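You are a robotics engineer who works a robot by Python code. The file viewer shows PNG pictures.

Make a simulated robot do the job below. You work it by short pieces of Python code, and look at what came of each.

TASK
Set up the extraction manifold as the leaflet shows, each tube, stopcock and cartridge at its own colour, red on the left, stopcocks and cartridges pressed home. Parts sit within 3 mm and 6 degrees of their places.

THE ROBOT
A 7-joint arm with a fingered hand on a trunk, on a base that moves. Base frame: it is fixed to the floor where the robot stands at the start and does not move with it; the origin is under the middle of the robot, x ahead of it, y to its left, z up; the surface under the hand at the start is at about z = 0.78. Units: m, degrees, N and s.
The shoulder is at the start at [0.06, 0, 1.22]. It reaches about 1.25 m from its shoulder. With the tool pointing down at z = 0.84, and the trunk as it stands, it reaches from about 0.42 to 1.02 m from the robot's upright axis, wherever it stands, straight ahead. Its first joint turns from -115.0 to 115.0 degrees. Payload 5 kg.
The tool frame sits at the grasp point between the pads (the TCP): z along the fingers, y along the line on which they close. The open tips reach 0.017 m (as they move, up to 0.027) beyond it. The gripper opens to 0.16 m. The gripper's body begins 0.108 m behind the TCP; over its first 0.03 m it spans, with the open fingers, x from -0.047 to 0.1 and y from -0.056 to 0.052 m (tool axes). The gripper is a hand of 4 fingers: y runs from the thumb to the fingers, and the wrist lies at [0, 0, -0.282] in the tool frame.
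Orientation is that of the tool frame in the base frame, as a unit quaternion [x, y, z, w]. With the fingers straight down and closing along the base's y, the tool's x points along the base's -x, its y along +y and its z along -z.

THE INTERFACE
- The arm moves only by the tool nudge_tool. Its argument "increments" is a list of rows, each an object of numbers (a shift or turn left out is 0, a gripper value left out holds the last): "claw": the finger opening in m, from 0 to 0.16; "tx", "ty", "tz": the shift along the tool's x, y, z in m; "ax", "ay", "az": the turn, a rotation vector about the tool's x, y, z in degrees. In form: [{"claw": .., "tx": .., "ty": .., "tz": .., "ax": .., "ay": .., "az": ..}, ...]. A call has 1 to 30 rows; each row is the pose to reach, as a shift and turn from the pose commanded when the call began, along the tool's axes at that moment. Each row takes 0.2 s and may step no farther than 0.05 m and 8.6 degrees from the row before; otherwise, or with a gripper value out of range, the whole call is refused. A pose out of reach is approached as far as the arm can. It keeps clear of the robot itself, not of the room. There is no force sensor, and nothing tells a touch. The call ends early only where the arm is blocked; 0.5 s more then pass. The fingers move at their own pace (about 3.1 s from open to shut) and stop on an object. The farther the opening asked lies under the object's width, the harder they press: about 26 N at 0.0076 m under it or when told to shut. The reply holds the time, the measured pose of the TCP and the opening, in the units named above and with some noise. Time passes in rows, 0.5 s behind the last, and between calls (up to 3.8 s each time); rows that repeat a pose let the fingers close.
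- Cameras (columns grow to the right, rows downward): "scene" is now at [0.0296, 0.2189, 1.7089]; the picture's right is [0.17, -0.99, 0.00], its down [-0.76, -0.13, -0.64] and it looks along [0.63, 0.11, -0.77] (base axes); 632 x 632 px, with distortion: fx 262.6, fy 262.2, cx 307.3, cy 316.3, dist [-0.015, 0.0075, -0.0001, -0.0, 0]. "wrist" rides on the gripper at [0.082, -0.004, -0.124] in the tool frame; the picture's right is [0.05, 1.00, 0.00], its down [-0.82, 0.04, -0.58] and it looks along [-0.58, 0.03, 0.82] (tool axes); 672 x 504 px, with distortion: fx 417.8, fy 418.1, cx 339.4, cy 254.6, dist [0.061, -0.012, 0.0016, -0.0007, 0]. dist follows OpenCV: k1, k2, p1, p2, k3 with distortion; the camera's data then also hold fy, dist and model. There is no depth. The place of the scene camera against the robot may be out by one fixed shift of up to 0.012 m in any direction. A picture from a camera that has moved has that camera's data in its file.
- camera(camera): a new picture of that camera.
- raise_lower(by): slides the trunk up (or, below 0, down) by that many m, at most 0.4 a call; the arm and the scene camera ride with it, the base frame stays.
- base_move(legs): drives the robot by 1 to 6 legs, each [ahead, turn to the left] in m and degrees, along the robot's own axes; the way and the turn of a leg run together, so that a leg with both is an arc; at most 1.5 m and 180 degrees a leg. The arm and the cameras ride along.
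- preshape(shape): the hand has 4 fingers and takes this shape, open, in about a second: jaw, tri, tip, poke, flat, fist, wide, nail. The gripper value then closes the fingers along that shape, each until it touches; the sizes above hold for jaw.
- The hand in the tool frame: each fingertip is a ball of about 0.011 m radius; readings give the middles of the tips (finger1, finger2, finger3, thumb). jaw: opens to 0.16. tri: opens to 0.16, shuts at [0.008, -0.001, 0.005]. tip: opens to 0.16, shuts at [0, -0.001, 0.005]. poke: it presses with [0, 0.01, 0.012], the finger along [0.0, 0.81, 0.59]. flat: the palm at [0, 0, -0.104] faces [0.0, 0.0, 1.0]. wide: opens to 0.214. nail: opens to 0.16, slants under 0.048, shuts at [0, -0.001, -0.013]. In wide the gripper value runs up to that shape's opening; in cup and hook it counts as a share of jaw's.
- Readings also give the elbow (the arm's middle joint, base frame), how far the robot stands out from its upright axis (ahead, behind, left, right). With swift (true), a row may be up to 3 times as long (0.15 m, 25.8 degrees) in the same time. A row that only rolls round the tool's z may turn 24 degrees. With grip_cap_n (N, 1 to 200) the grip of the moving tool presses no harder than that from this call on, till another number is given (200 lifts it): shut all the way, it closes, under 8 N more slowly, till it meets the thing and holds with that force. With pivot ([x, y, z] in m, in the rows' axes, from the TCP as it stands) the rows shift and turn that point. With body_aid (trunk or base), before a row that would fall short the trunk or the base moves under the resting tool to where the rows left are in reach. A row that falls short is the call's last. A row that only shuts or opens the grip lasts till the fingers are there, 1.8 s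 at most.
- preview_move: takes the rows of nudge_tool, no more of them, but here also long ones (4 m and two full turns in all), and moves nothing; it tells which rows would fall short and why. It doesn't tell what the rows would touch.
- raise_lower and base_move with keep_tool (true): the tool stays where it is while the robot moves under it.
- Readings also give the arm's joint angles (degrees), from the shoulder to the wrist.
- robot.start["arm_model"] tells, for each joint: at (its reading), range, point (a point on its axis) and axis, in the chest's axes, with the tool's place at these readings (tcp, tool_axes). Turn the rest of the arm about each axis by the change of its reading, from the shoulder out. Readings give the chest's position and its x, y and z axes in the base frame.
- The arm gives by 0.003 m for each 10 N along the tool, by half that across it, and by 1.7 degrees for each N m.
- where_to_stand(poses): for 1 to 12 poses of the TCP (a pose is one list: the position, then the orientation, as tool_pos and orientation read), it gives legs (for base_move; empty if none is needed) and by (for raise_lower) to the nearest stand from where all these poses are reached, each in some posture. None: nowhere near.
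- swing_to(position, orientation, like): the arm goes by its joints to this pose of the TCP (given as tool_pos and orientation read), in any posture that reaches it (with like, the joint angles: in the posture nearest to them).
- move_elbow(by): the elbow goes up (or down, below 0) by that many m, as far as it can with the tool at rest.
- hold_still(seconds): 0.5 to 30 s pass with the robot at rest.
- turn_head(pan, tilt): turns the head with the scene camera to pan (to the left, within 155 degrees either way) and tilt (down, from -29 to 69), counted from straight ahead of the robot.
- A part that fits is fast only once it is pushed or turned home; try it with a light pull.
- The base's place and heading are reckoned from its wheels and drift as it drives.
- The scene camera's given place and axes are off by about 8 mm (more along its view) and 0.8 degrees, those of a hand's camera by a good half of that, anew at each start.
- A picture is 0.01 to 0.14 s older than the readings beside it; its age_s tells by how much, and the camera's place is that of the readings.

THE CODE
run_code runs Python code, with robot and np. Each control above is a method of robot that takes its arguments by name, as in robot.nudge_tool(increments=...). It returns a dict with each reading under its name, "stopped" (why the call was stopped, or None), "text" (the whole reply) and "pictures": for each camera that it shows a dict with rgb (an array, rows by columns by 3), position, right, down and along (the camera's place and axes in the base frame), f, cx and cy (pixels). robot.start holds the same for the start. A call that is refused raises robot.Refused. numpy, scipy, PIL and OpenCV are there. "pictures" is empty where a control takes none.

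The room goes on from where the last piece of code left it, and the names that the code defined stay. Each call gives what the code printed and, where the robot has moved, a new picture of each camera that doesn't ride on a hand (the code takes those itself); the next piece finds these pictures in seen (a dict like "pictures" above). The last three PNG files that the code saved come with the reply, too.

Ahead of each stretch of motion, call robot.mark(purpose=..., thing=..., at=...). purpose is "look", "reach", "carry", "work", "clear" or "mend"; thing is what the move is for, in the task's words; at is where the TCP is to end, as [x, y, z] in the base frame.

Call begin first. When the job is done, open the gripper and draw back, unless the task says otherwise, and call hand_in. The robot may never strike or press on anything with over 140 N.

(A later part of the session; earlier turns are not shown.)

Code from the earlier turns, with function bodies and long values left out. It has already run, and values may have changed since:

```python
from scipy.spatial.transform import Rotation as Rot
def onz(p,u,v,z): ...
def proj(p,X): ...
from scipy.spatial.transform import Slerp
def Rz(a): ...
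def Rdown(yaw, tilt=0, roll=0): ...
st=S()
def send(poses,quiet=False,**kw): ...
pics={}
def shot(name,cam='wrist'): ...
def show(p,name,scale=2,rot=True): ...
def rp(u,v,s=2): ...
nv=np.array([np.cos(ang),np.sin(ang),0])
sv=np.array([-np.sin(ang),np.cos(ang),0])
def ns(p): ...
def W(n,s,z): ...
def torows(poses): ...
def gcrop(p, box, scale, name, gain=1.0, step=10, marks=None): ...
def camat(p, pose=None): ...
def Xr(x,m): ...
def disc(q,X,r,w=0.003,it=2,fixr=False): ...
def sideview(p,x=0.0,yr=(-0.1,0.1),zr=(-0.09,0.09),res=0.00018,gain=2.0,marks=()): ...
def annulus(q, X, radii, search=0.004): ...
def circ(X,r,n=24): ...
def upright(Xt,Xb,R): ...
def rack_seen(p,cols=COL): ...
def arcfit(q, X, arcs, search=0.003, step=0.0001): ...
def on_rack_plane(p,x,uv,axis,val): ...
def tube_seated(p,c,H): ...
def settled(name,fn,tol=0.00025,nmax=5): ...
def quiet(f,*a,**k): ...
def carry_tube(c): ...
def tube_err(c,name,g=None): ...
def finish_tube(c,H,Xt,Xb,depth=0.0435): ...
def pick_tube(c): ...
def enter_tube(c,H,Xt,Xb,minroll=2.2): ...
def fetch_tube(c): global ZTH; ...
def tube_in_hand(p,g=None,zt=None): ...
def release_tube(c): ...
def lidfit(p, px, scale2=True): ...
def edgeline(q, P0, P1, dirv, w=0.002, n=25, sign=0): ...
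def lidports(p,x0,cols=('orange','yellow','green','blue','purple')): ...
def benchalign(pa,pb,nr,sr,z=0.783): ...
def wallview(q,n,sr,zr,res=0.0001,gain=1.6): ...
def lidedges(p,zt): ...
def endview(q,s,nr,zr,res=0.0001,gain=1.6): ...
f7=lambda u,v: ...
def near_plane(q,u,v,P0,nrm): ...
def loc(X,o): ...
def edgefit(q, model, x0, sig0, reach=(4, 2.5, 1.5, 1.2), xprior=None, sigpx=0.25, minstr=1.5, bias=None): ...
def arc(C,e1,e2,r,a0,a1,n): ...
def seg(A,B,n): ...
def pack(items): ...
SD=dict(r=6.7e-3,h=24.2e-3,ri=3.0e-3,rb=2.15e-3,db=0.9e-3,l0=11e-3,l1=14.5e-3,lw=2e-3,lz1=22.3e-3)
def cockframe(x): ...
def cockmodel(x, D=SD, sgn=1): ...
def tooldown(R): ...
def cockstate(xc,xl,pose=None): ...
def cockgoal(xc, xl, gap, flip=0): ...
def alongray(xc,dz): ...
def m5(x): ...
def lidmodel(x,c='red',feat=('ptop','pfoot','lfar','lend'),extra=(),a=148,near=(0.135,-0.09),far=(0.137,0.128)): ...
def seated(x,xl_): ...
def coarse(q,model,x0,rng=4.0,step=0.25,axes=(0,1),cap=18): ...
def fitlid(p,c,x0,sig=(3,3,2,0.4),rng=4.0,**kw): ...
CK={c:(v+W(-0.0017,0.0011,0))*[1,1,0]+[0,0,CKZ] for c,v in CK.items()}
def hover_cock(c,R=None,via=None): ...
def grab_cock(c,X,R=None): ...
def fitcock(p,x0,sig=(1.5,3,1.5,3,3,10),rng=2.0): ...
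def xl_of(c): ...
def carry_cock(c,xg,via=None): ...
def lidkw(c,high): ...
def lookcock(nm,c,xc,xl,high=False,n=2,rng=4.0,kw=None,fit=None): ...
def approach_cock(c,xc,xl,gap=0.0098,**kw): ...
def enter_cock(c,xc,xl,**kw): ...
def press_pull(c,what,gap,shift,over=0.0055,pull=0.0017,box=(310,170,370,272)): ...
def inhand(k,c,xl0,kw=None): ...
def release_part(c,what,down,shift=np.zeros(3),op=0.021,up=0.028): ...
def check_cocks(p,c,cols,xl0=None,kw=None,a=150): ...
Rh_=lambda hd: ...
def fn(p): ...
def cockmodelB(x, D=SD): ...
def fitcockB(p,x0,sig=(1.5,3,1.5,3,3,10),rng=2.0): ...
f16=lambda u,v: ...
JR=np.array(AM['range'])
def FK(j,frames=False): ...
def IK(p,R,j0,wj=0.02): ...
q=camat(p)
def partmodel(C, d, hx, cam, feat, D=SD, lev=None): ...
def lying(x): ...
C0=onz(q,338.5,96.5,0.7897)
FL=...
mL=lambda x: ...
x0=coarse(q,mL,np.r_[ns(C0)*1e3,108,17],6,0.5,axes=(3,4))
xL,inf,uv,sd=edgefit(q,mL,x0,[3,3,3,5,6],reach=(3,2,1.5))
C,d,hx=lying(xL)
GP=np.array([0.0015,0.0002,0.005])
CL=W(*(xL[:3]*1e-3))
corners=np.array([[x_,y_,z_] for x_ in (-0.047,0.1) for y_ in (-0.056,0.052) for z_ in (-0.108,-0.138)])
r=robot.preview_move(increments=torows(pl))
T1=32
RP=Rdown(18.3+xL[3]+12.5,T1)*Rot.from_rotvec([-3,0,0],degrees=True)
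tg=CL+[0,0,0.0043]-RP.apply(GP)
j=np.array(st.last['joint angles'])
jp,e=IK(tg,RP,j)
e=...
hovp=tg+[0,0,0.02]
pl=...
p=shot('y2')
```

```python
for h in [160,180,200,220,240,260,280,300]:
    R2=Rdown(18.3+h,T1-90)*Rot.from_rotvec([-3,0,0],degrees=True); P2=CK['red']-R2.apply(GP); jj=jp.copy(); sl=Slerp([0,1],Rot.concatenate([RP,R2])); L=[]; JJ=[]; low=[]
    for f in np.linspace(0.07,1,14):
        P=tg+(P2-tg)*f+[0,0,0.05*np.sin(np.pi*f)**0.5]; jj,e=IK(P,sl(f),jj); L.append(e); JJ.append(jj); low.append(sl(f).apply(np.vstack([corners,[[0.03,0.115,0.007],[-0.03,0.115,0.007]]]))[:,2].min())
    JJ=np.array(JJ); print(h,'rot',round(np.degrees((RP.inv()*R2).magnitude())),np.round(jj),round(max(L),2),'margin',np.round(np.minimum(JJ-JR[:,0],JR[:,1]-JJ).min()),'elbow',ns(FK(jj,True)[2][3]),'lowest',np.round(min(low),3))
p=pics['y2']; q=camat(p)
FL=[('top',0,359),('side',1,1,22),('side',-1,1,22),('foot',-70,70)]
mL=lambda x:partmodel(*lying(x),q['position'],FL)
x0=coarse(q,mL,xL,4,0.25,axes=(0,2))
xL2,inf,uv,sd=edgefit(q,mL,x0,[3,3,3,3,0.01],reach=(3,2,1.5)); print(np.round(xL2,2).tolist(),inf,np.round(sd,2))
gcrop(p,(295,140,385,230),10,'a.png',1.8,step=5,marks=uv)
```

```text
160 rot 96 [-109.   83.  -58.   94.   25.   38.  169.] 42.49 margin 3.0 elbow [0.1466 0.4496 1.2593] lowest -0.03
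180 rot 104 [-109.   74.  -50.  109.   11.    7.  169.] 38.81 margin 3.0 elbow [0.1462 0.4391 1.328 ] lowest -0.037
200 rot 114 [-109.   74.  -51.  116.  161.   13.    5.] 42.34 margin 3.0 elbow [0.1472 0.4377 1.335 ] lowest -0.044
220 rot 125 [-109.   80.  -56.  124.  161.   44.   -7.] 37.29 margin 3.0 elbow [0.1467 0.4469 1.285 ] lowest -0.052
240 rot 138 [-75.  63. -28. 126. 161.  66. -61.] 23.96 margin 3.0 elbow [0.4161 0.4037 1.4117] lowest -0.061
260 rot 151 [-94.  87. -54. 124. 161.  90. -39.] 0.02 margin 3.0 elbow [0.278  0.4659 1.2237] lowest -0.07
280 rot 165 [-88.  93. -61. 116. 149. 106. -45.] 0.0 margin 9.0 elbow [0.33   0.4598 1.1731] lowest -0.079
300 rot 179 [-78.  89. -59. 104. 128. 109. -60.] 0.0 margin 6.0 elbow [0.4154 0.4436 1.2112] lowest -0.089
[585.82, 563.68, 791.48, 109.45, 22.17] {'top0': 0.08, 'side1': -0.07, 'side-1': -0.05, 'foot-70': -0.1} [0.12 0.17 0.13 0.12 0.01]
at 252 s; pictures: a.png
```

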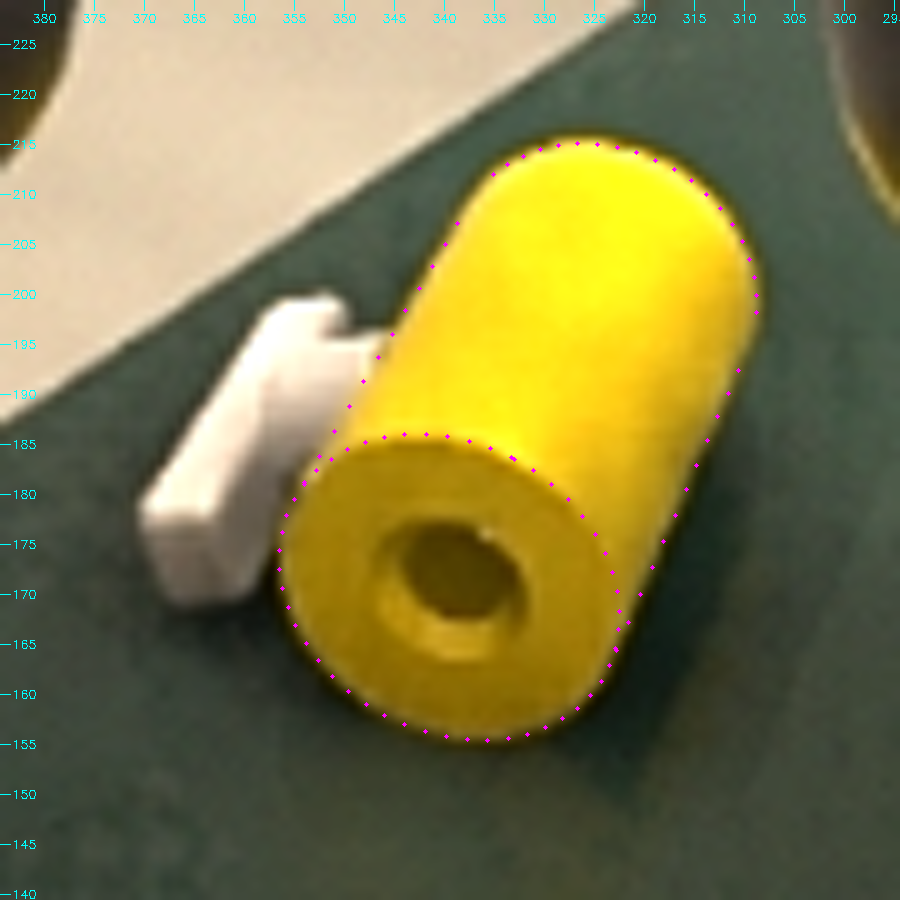

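```python
HB=np.vstack([corners,[[0.03,0.125,-0.004],[-0.03,0.125,-0.004],[0,0,0.02],[0.03,0.11,0.008],[-0.03,0.11,0.008]]])
jl,e=IK(tg+W(0.03,-0.01,0.06),RP,jp)
def jpath(j0,j1,n=20):
    out=[]
    for f in np.linspace(0,1,n):
        P,R,F=FK(j0+(j1-j0)*f,True); out.append((P,R,(P+R.apply(HB))[:,2].min(),F[3]))
    return out
for h in [120,140,160,180,200,220]:
    R2=Rdown(18.3+h,T1-90)*Rot.from_rotvec([-3,0,0],degrees=True); P2=CK['red']-R2.apply(GP)+[0,0,0.04]; sols=[]
    for j5 in (-90,-40,0,40,90,140):
        for j6 in (-40,30):
            for j7 in (60,140):
                j,e=IK(P2,R2,np.array([-60,55,-10,105,j5,j6,j7],float),0.02)
                if e<0.5 and all(np.abs(j-s).max()>30 for s in sols): sols.append(j)
    sols.sort(key=lambda s:np.abs(s-jl).sum())
    for s in sols[:3]:
        pa=jpath(jl,s); print(h,np.round(s),'elbow',ns(pa[-1][3]),'low',round(min(x[2] for x in pa),3),'n range',np.round([min(x[0]@nv for x in pa),max(x[0]@nv for x in pa)],3),'z',np.round([min(x[0][2] for x in pa),max(x[0][2] for x in pa)],3))
```

```text
120 [-64.  73.  11.  67. 132. -93.  64.] elbow [0.4836 0.4037 1.3298] low 0.697 n range [0.617 0.795] z [0.768 0.864]
120 [ -46.   82.   48.   67.  103. -112.   74.] elbow [0.5988 0.3391 1.2571] low 0.61 n range [0.617 0.71 ] z [0.668 0.864]
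120 [ -56.   75.   25.   67.  -59.   99. -111.] elbow [0.5337 0.3794 1.3126] low 0.71 n range [0.459 0.672] z [0.81  0.864]
140 [-109.  129. -117.   82.   76.   94.  163.] elbow [0.1792 0.3572 0.9216] low 0.782 n range [0.617 0.742] z [0.802 0.864]
140 [-70.  66.   4.  82. 124. -77.  61.] elbow [0.4313 0.4099 1.3826] low 0.709 n range [0.617 0.755] z [0.775 0.864]
140 [-49.  74.  39.  82.  98. -99.  69.] elbow [0.5761 0.3462 1.3231] low 0.633 n range [0.617 0.7  ] z [0.685 0.864]
160 [-95.  65. -27.  97. 133. -47.  51.] elbow [0.2544 0.4349 1.3939] low 0.747 n range [0.617 0.726] z [0.811 0.864]
160 [-72.  61.   4.  97. 107. -66.  65.] elbow [0.4134 0.3993 1.4234] low 0.709 n range [0.617 0.708] z [0.764 0.864]
160 [-45.  72.  41.  97.  83. -95.  67.] elbow [0.5941 0.3234 1.3469] low 0.629 n range [0.617 0.67 ] z [0.67  0.864]
180 [-109.   70.  -42.  110.  118.  -21.   62.] elbow [0.1455 0.4292 1.364 ] low 0.744 n range [0.617 0.678] z [0.797 0.864]
180 [-77.  57.  -3. 110.  87. -54.  74.] elbow [0.3762 0.3953 1.4532] low 0.72 n range [0.617 0.68 ] z [0.764 0.864]
180 [-50.  63.  30. 110.  72. -79.  69.] elbow [0.5519 0.3297 1.4134] low 0.663 n range [0.617 0.669] z [0.699 0.864]
200 [-109.   69.  -43.  121.   44.  -25.  123.] elbow [0.1463 0.4275 1.3702] low 0.757 n range [0.615 0.687] z [0.78  0.864]
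200 [-63.  56.   9. 121.  55. -62.  79.] elbow [0.4679 0.3531 1.4661] low 0.708 n range [0.617 0.677] z [0.738 0.864]
220 [-100.   66.  -39.  128.   14.  -47.  132.] elbow [0.2184 0.4338 1.3904] low 0.764 n range [0.617 0.741] z [0.784 0.864]
220 [-63.  55.   0. 128.  25. -60.  89.] elbow [0.4694 0.3464 1.4752] low 0.73 n range [0.617 0.705] z [0.749 0.864]
at 252 s; pictures: none, as the robot has not moved
```

```python
CL=W(*(xL2[:3]*1e-3)); tg=CL+[0,0,0.0043]-RP.apply(GP)
send([(tg+[0,0,0.014],RP,0.021),(tg+[0,0,0.008],RP,0.020),(tg+[0,0,0.0035],RP,0.0185),(tg+[0,0,0.002],RP,0.0175)]); print(st.last['fingertips'])
def looklying(nm,x0):
    p=shot(nm); p=shot(nm); q=camat(p); FL=[('top',-50,50),('top',130,230),('bore',90,270),('foot',-70,70),('side',1,14,22),('side',-1,14,22)]
    mL=lambda x:partmodel(*lying(x),q['position'],FL); x1=coarse(q,mL,x0,4,0.25,axes=(0,2))
    x,inf,uv,sd=edgefit(q,mL,x1,[3,3,3,5,0.01],reach=(3,2,1.5)); print(np.round(x,2).tolist(),inf,np.round(sd,2))
    C,d,hx=lying(x); h_=np.cross([0,0,1.],d)
    for nm_,t in [('finger',st.last['fingertips'][1]),('thumb',st.last['fingertips'][3])]:
        B=st.p+st.R.apply(np.array(t)+[0.0015,0.001,0])-C; print(nm_,'a,h,z',np.round(np.array([B@d,B@h_,B[2]])*1e3,1))
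    gcrop(p,(270,180,420,300),8,'a.png',1.8,marks=uv); return x
xL3=looklying('y3',xL2)
```

```text
t 253.2 pos [0.3804, 0.7183, 0.802] err mm [-0.1 -0.3 -0.8] deg [-0.26 -0.11  0.  ] w 0.0161 j [-81.1, 66.2, -40.3, 104.8, 96.6, 63.8, 126.7]
[[0.0306, 0.1238, -0.0149], [0.0001, 0.0174, 0.0064], [-0.0312, 0.1214, -0.0118], [0.0006, -0.0215, 0.0039]]
[586.81, 565.4, 790.0, 109.59, 22.17] {'top-50': 0.2, 'top130': -0.02, 'bore': 0.22, 'foot-70': -0.13, 'side1': -0.52, 'side-1': 0.01} [0.17 0.23 0.15 0.17 0.01]
finger a,h,z [-5.  19.4  7.4]
thumb a,h,z [  2.5 -18.9   7.5]
at 253 s; pictures: scene, a.png
```

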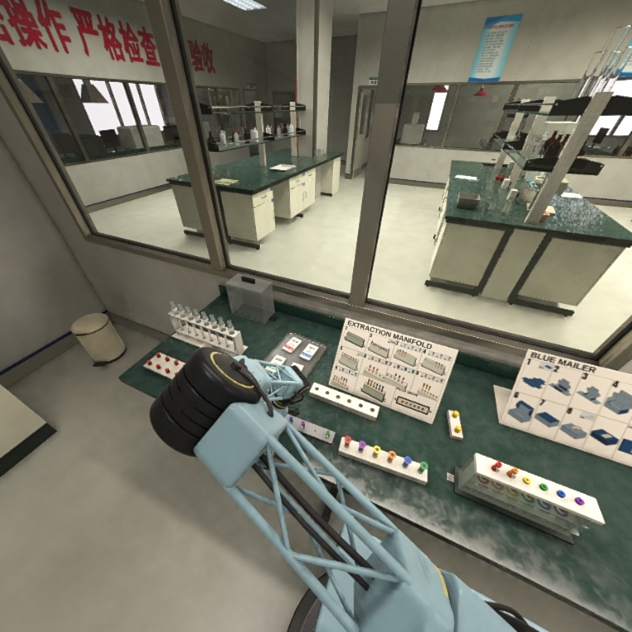

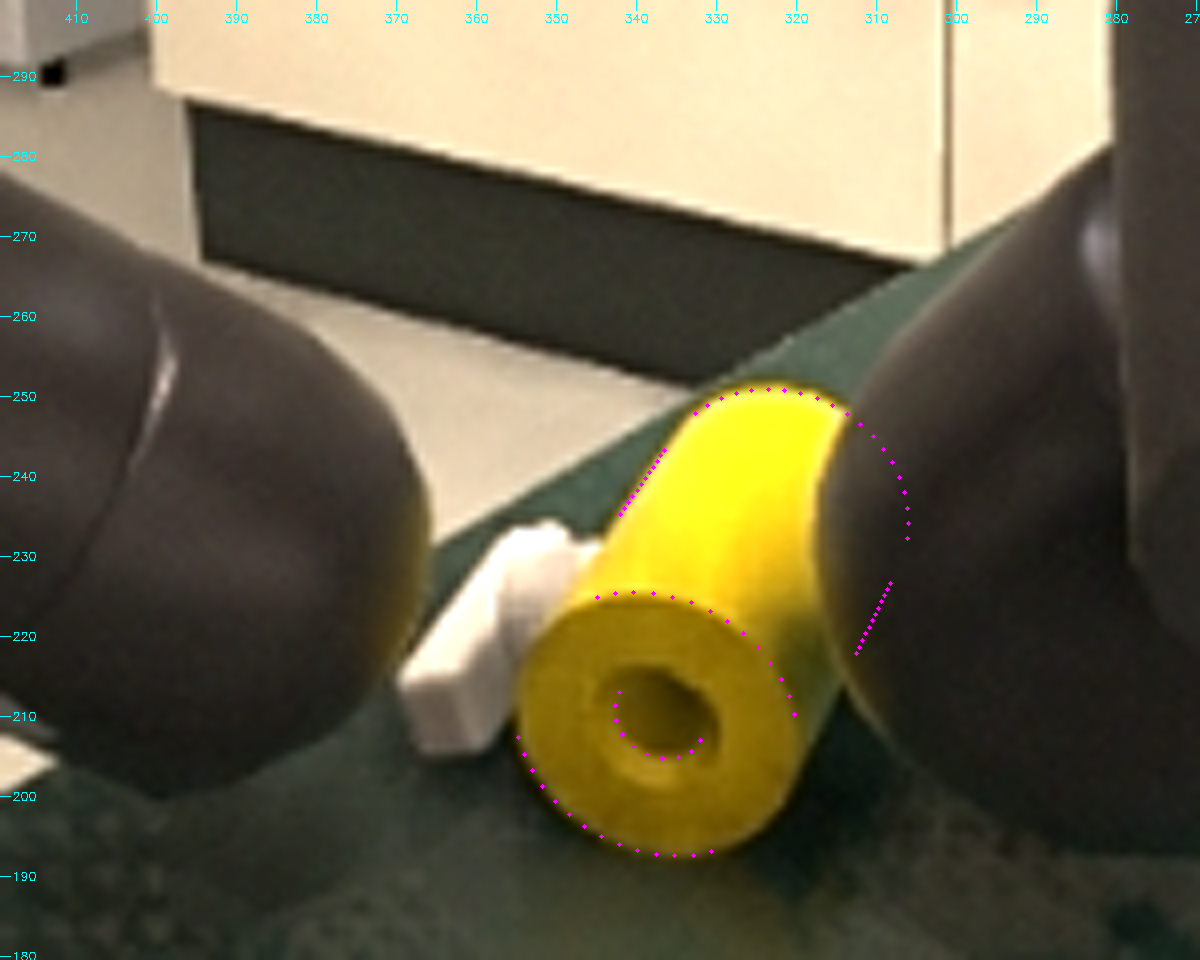

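```python
C,d,hx=lying(xL3); t4=st.p+d*0.0013+[0,0,-0.004]
send([(t4+[0,0,0.0015],RP,None),(t4,RP,None)]); print(st.last['fingertips'])
def looklying(nm,x0):
    p=shot(nm); p=shot(nm); q=camat(p); FL=[('top',-40,40),('top',135,270),('foot',-40,10),('side',-1,14,22)]
    mL=lambda x:partmodel(*lying(x),q['position'],FL); x1=coarse(q,mL,x0,4,0.25,axes=(0,2))
    x,inf,uv,sd=edgefit(q,mL,x1,[3,3,3,5,0.01],reach=(3,2,1.5)); print(np.round(x,2).tolist(),inf,np.round(sd,2))
    C,d,hx=lying(x); h_=np.cross([0,0,1.],d)
    for nm_,t in [('finger',st.last['fingertips'][1]),('thumb',st.last['fingertips'][3])]:
        B=st.p+st.R.apply(np.array(t)+[0.0015,0.001,0])-C; print(nm_,'a,h,z',np.round(np.array([B@d,B@h_,B[2]])*1e3,1))
    gcrop(p,(270,180,420,300),8,'a.png',1.8,marks=uv); return x
xL4=looklying('y4',xL3)
```

```text
t 253.7 pos [0.3802, 0.7195, 0.8008] err mm [ 0.5 -0.1  2. ] deg [ 0.06 -0.19 -0.13] w 0.0167 j [-81.1, 66.3, -40.1, 104.7, 96.8, 63.6, 126.6]
[[0.0305, 0.1251, -0.0148], [0.0, 0.0185, 0.0056], [-0.0291, 0.1208, -0.0114], [-0.0003, -0.0203, 0.0047]]
[585.79, 565.64, 787.37, 109.74, 22.17] {'top-40': 0.12, 'top135': 0.02, 'foot-40': -0.17, 'side-1': -0.01} [0.22 0.28 0.18 0.18 0.01]
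finger a,h,z [-4.7 19.5  6.8]
thumb a,h,z [  4.1 -18.3   6. ]
at 254 s; pictures: scene, a.png
```

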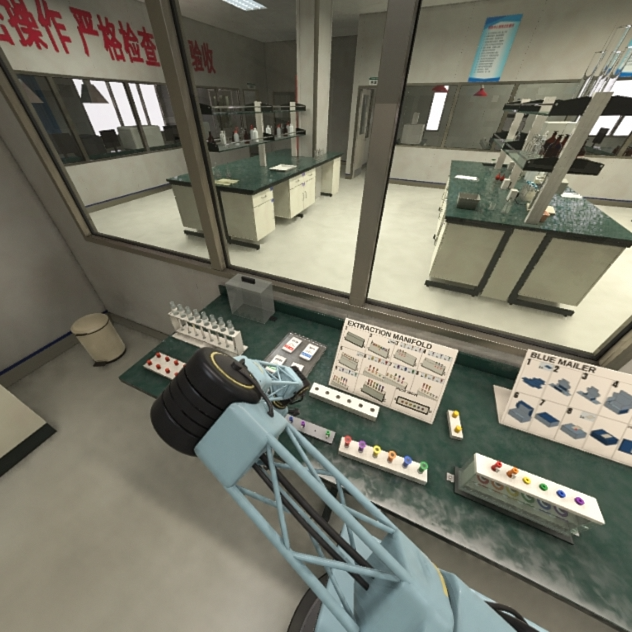

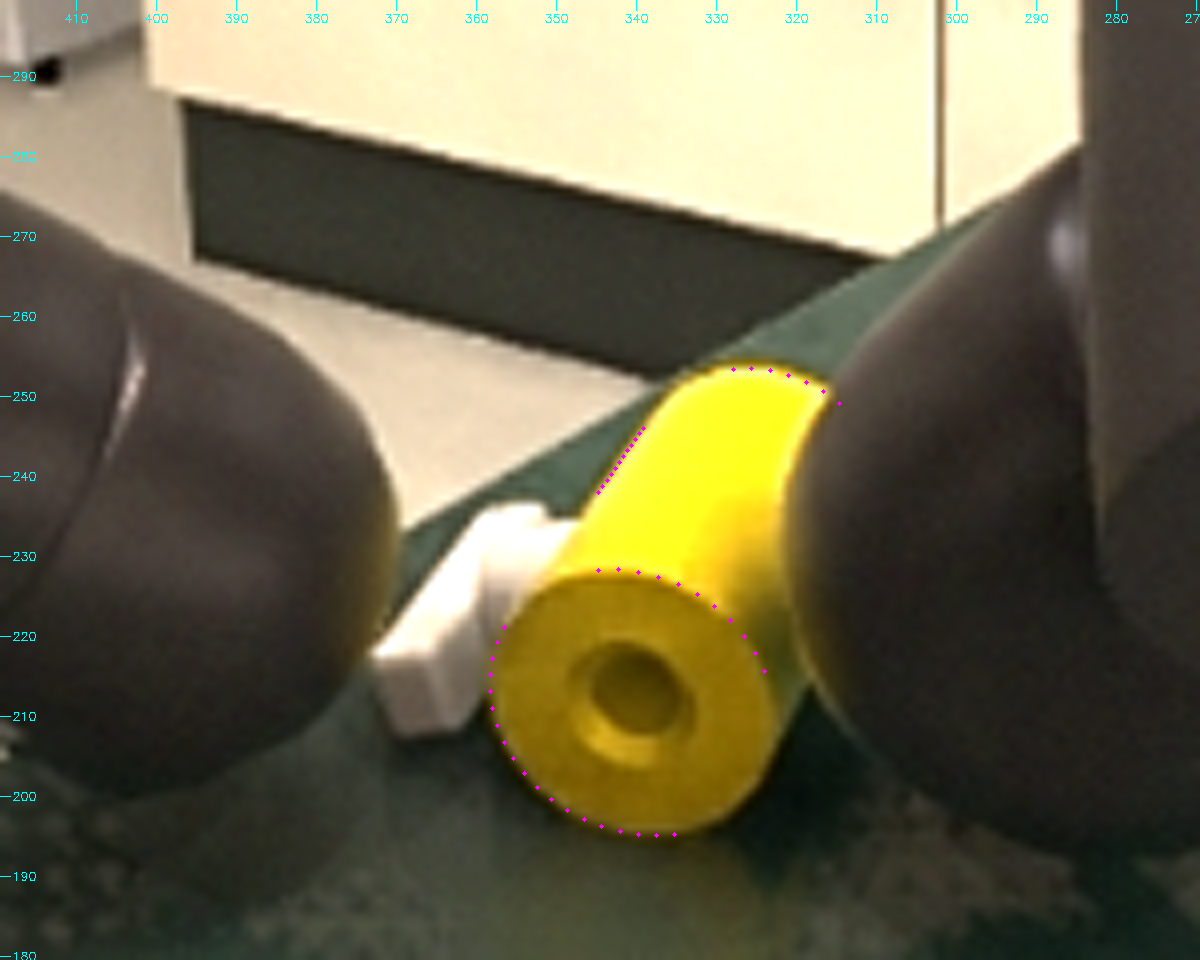

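```python
C,d,hx=lying(xL4); h_=np.cross([0,0,1.],d); t5=st.p+d*0.0006+h_*0.0005+[0,0,0.002]
r=send([(t5,RP,None),(t5,RP,0.008)],grip_cap_n=3); print(st.last['fingertips'])
xL5=looklying('y5',xL4+[0,0,2,0,0])
```

```text
t 255.6 pos [0.3776, 0.7185, 0.8007] err mm [-1.4 -1.3 -0.1] deg [-0.23 -0.12  0.11] w 0.0075 j [-81.2, 66.2, -40.0, 104.8, 96.7, 63.5, 126.8]
[[0.0305, 0.1209, -0.01], [0.0004, 0.0134, 0.0063], [-0.0301, 0.1208, -0.0108], [-0.0002, -0.0159, 0.0031]]
[582.42, 568.42, 786.95, 106.1, 22.17] {'top-40': -0.15, 'top135': 0.08, 'foot-40': 0.87, 'side-1': 0.0} [0.49 0.6  0.42 0.37 0.01]
finger a,h,z [-7.5 12.4  8.2]
thumb a,h,z [  0.  -16.1   9.9]
at 256 s; pictures: scene, a.png
```

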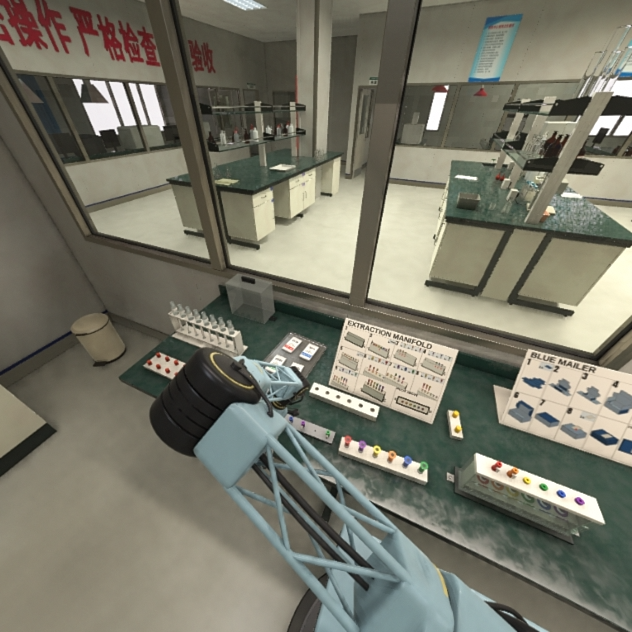

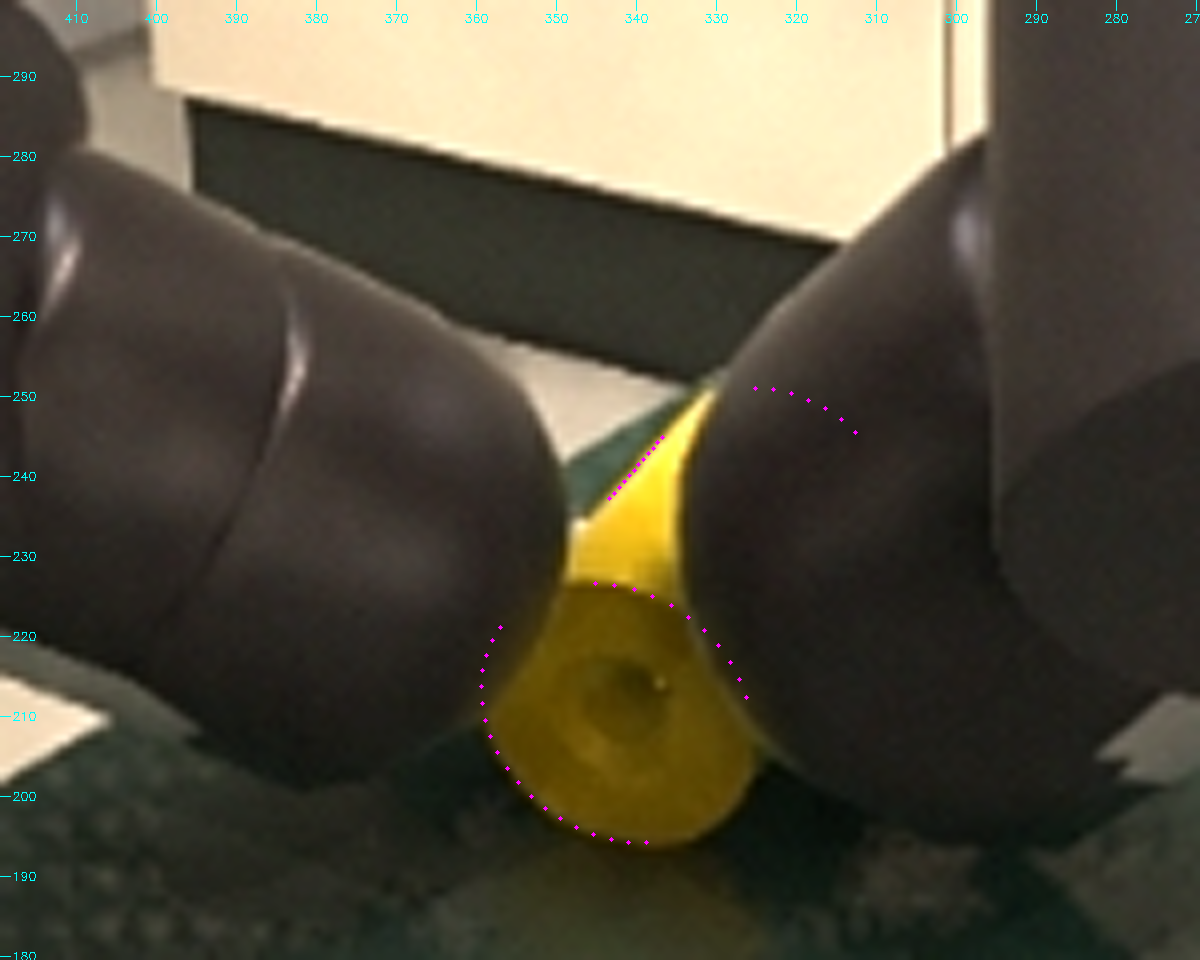

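```python
xg_=xL4.copy(); xg_[3]=107; xg_[2]=789.5; C,d,hx=lying(xg_); h_=np.cross([0,0,1.],d)
RP3=Rot.from_rotvec(d*11,degrees=True)*Rdown(18.3+107,32)*Rot.from_rotvec([-3,0,0],degrees=True)
print('finger side up?',RP3.apply([0,1,0]))
G3=C+d*0.008-h_*0.0012+[0,0,0.0075]; t6=G3-RP3.apply(GP)
print(np.array([ns(t6+RP3.apply(c_)) for c_ in corners[4:]]), ns(t6+RP3.apply([0.082,-0.004,-0.124])), ns(t6+RP3.apply([0.1,-0.025,-0.108])))
```

```text
finger side up? [-0.77710703 -0.58420426  0.23411546]
[[0.6918 0.4582 0.8254]
 [0.7025 0.4448 0.8501]
 [0.5923 0.4246 0.8507]
 [0.603  0.4113 0.8753]] [0.6469 0.45   0.8601] [0.6632 0.4485 0.8327]
at 256 s; pictures: none, as the robot has not moved
```

```python
RP3=Rot.from_rotvec(d*11,degrees=True)*Rdown(18.3+107,27)*Rot.from_rotvec([-3,0,0],degrees=True); t6=G3-RP3.apply(GP)
p0=st.p.copy(); sl=Slerp([0,1],Rot.concatenate([st.R,RP3]))
send([(p0+[0,0,0.003],st.R,0.018),(p0+[0,0,0.008],sl(0.2),0.024),(p0*0.6+t6*0.4+[0,0,0.009],sl(0.55),0.025),(p0*0.15+t6*0.85+[0,0,0.007],sl(0.88),0.025),(t6+[0,0,0.004],RP3,0.025),(t6+[0,0,0.0025],RP3,0.025)]); print(st.last['fingertips'])
def looklying(nm,x0,FL=[('top',0,359),('foot',-50,50),('side',-1,14,22),('side',1,3,22)]):
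    p=shot(nm); p=shot(nm); q=camat(p)
    mL=lambda x:partmodel(*lying(x),q['position'],FL); x1=coarse(q,mL,x0,4,0.25,axes=(0,2)); x1=coarse(q,mL,x1,3,0.25,axes=(0,3))
    x,inf,uv,sd=edgefit(q,mL,x1,[3,3,3,5,0.01],reach=(3,2,1.5)); print(np.round(x,2).tolist(),inf,np.round(sd,2))
    C,d,hx=lying(x); h_=np.cross([0,0,1.],d)
    for nm_,t in [('finger',st.last['fingertips'][1]),('thumb',st.last['fingertips'][3])]:
        B=st.p+st.R.apply(np.array(t)+[0.0015,0.001,0])-C; print(nm_,'a,h,z',np.round(np.array([B@d,B@h_,B[2]])*1e3,1))
    gcrop(p,(270,160,420,280),8,'a.png',1.8,marks=uv); return x
xL6=looklying('y6',xg_)
```

```text
t 257.2 pos [0.3768, 0.7308, 0.806] err mm [0.2 2.5 1.6] deg [ 0.11 -0.09 -0.47] w 0.0233 j [-81.5, 66.6, -40.7, 101.5, 92.1, 64.0, 150.3]
[[0.0305, 0.1228, -0.0133], [0.0005, 0.0236, 0.0065], [-0.0305, 0.1248, -0.0152], [-0.0001, -0.0244, 0.0035]]
[582.64, 563.08, 788.82, 104.03, 22.17] {'top0': 0.0, 'foot-50': -0.01, 'side-1': -0.0, 'side1': -0.04} [0.09 0.14 0.11 0.1  0.01]
finger a,h,z [ 8.2 19.6 14.9]
thumb a,h,z [ 10.9 -27.7   6.4]
at 257 s; pictures: scene, a.png
```

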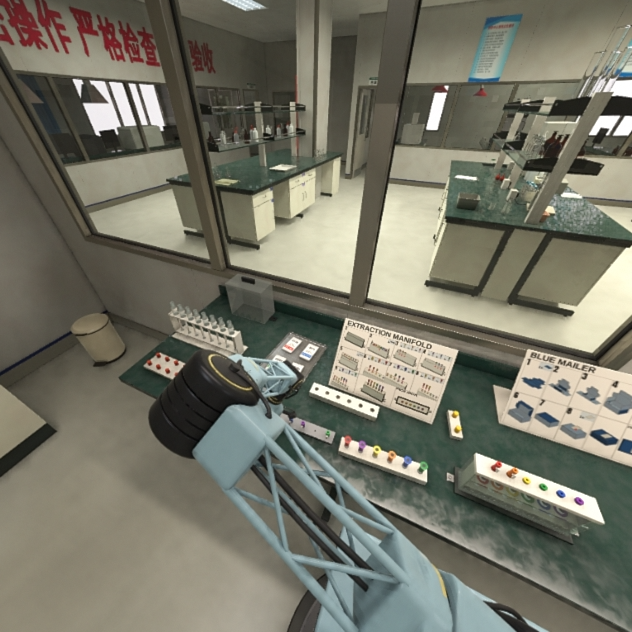

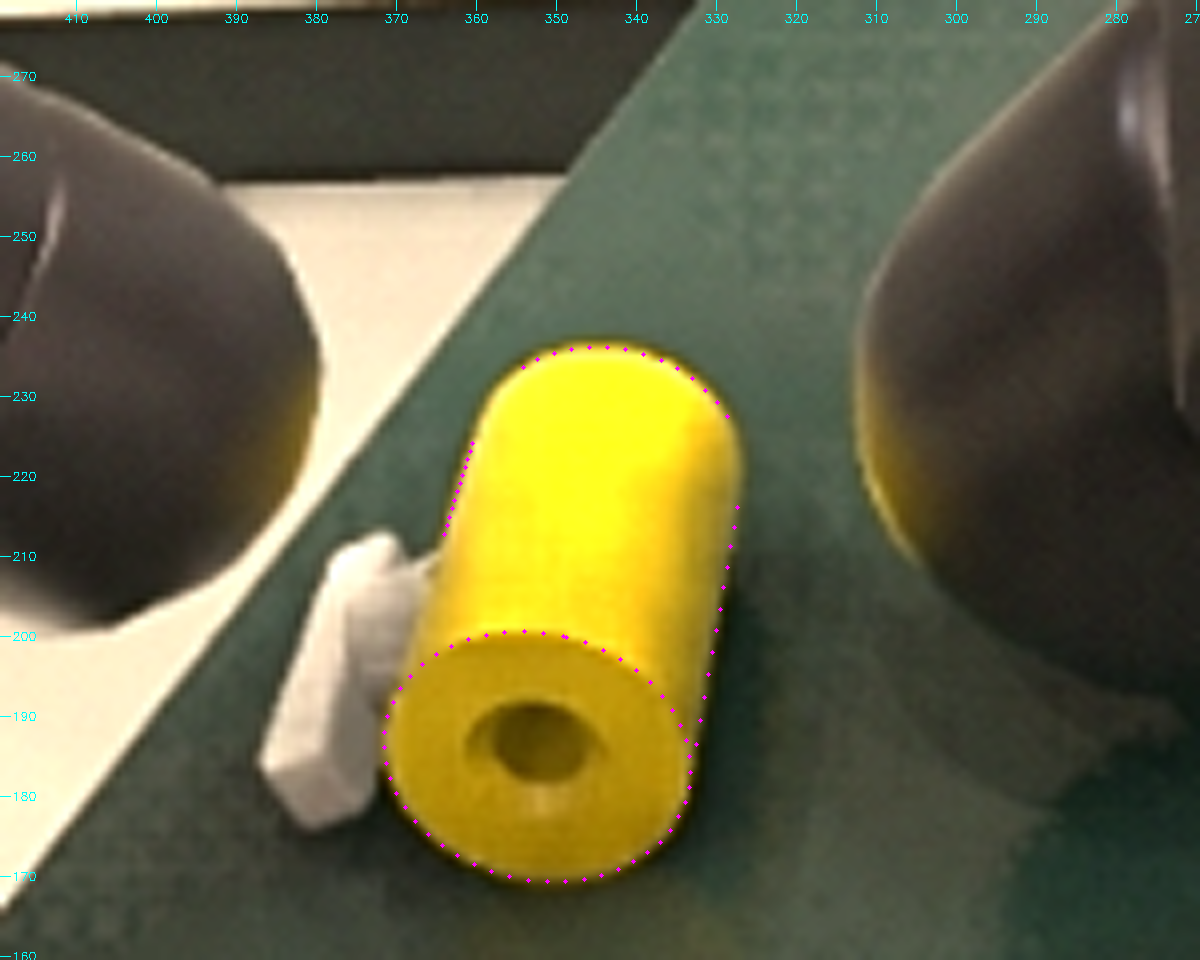

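```python
C,d,hx=lying(xL6); h_=np.cross([0,0,1.],d); RP3=Rz(-3)*RP3
t7=st.p+h_*0.0026-d*0.0015
send([(t7+[0,0,0.0],RP3,0.019),(t7+[0,0,-0.002],RP3,0.015),(t7+[0,0,-0.004],RP3,0.015),(t7+[0,0,-0.0052],RP3,0.015)]); print(st.last['fingertips'])
xL7=looklying('y7',xL6,[('top',0,359),('foot',-30,30)])
```

```text
t 258.5 pos [0.377, 0.7279, 0.8036] err mm [1.8 2.3 4.4] deg [ 0.53 -0.18  0.08] w 0.0199 j [-81.5, 66.2, -40.1, 102.8, 94.1, 62.6, 150.4]
[[0.0295, 0.1156, -0.0065], [-0.0004, 0.0161, 0.0055], [-0.0308, 0.1116, -0.0043], [-0.0007, -0.0191, 0.0015]]
[580.61, 562.13, 786.63, 104.07, 22.17] {'top0': -0.03, 'foot-30': 0.04} [0.11 0.2  0.15 0.26 0.01]
finger a,h,z [ 9.  12.4 11.4]
thumb a,h,z [  8.2 -22.7   6.7]
at 258 s; pictures: scene, a.png
```

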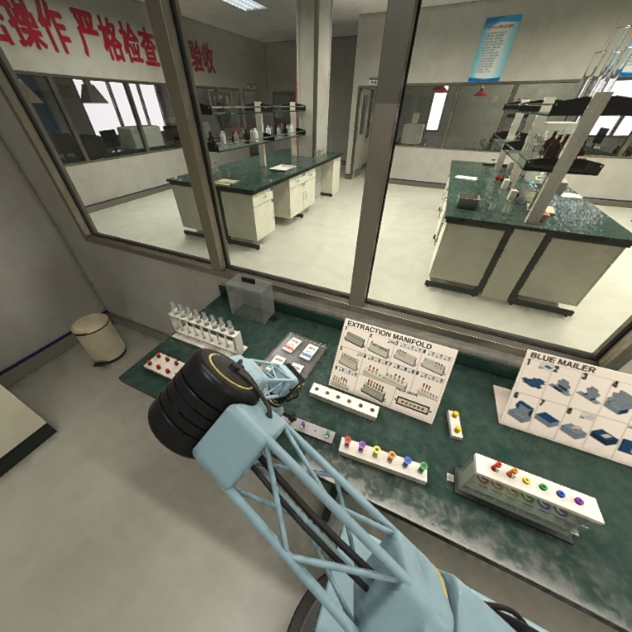

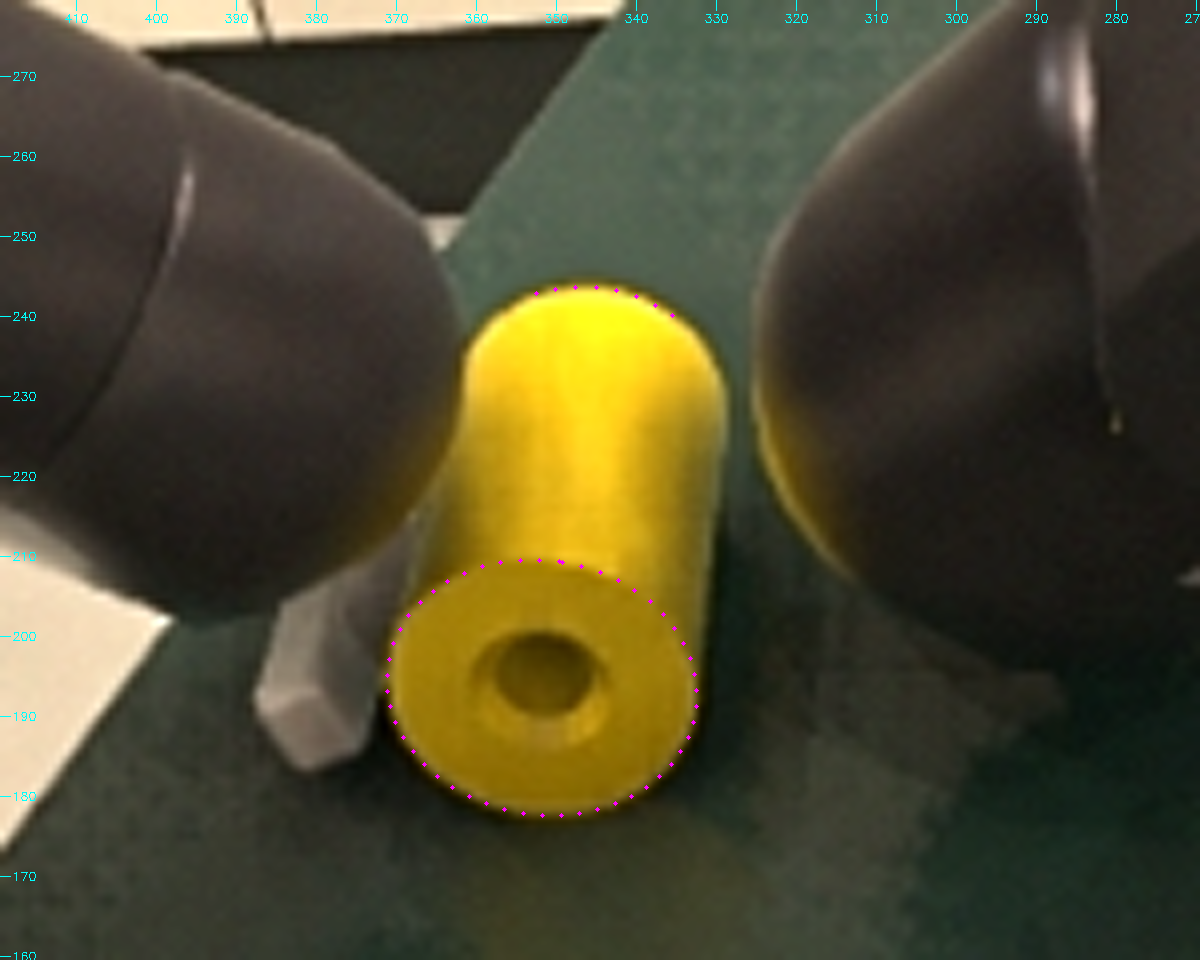

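```python
t8=st.p+h_*0.001+[0,0,0.0032]
send([(t8,RP3,0.015),(t8+[0,0,-0.0007],RP3,0.015),(t8+[0,0,-0.0007],RP3,0.0)],grip_cap_n=4); print(st.last['fingertips'])
xL8=looklying('y8',xL7+[1,0,2,0,0],[('top',60,300),('top',-20,20)])
```

```text
t 260.4 pos [0.3742, 0.7271, 0.8022] err mm [-0.2  2.   0.5] deg [ 0.14  0.17 -0.04] w 0.0021 j [-81.5, 66.1, -39.9, 102.8, 93.7, 62.6, 150.9]
[[0.0309, 0.1146, -0.0061], [0.0006, 0.0079, 0.0067], [-0.0297, 0.1177, -0.0074], [-0.0005, -0.0116, 0.0031]]
[582.28, 562.56, 788.89, 103.72, 22.17] {'top60': -0.0, 'top-20': 0.15} [0.16 0.3  0.24 0.62 0.01]
finger a,h,z [8.8 7.5 8.2]
thumb a,h,z [  8.7 -12.3   7.2]
at 260 s; pictures: scene, a.png
```

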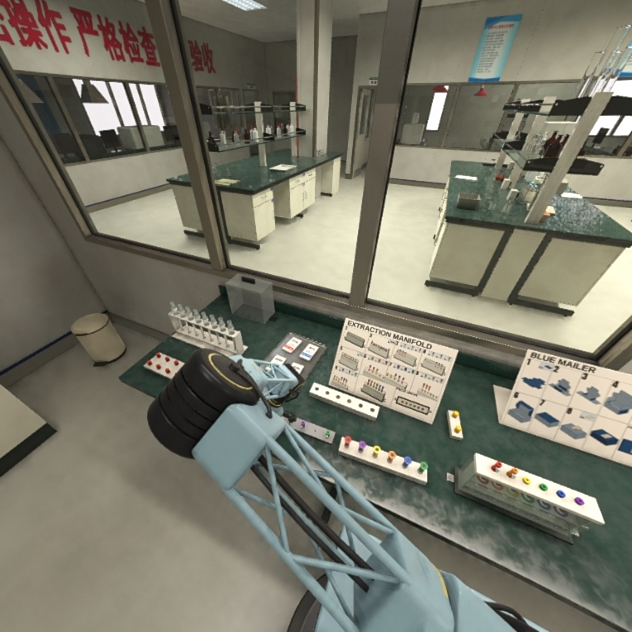

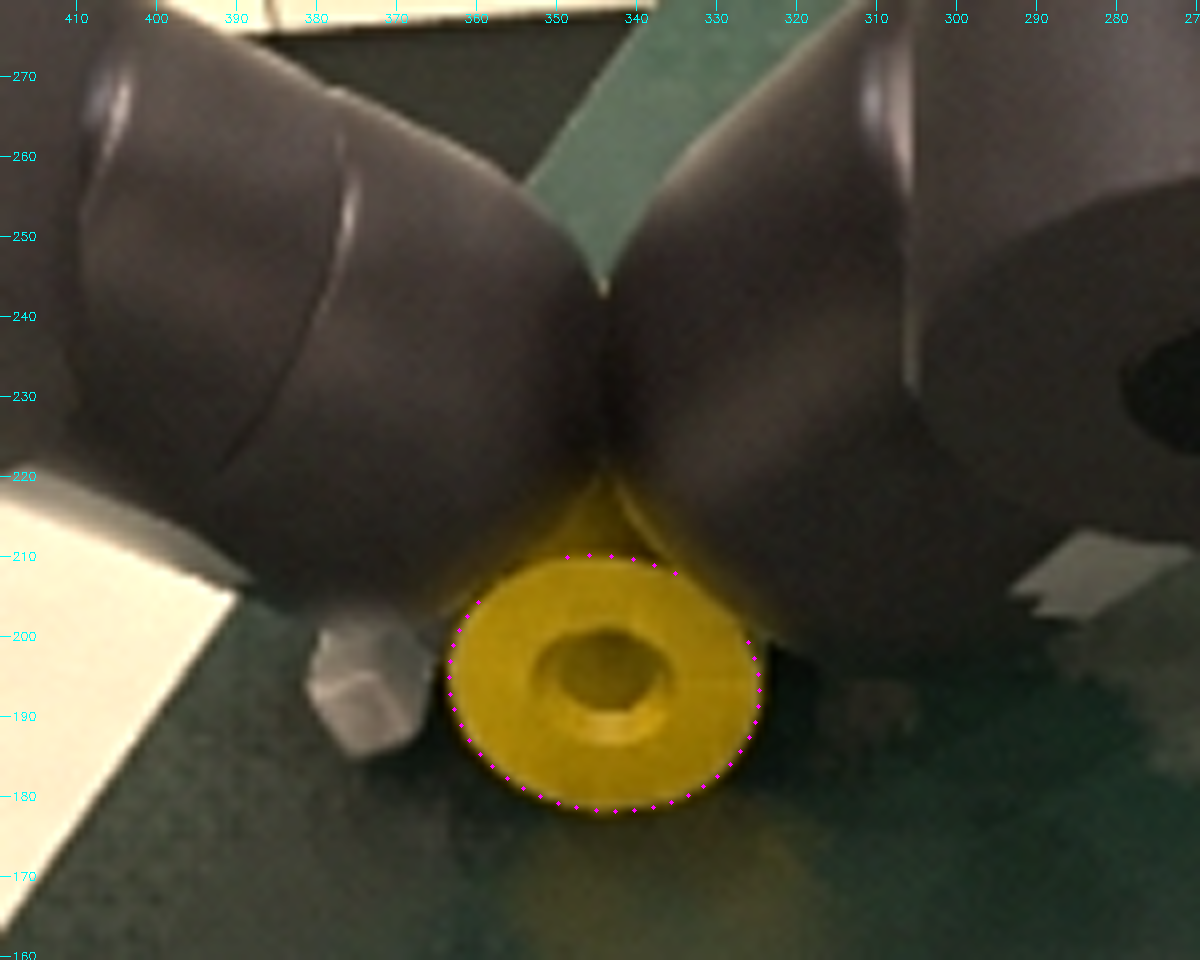

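```python
p0=st.p.copy(); RP4=Rdown(18.3+104,20)*Rot.from_rotvec([-2,0,0],degrees=True); sl=Slerp([0,1],Rot.concatenate([st.R,RP4]))
send([(p0+[0,0,0.003],st.R,0.008),(p0+[0,0,0.009],sl(0.15),0.02),(p0+[0,0,0.018],sl(0.55),0.03),(p0+[0,0,0.026],RP4,0.04)])
r=robot.preshape(shape='nail'); st.claw=0.16; st.last=r
send([(st.p+[0,0,-0.001*i],RP4,max(0.031,0.16-0.0115*(i+1))) for i in range(13)],grip_cap_n=5); print(st.last['fingertips'])
p=shot('y9'); p=shot('y9'); show(p,'b.png')
xL9=looklying('y9',xL8,[('top',0,359),('foot',-60,60),('side',-1,3,22),('side',1,3,22)])
gcrop(p,(250,120,430,300),7,'a.png',2.0)
```

```text
t 261.7 pos [0.3741, 0.725, 0.8261] err mm [-0.3 -0.1 -1.6] deg [ 0.18  0.15 -0.37] w 0.0289 j [-91.3, 63.0, -45.5, 108.2, 94.5, 51.6, 151.4]
t 270.5 pos [0.3747, 0.7255, 0.8152] err mm [ 0.3  0.4 -0.5] deg [ 0.14  0.02 -0.22] w 0.031 j [-90.8, 63.7, -44.7, 107.8, 95.3, 51.1, 150.7]
[[0.03, 0.1238, -0.015], [0.0, 0.0266, -0.0128], [-0.0304, 0.1185, -0.0089], [0.0005, -0.0285, -0.0143]]
[582.09, 563.68, 790.73, 104.31, 22.17] {'top0': 0.03, 'foot-60': -0.03, 'side-1': 0.02, 'side1': -0.06} [0.06 0.14 0.15 0.11 0.01]
finger a,h,z [ 0.7 24.4 37.4]
thumb a,h,z [  0.1 -30.7  36.8]
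at 270 s; pictures: scene, b.png, a.png
```

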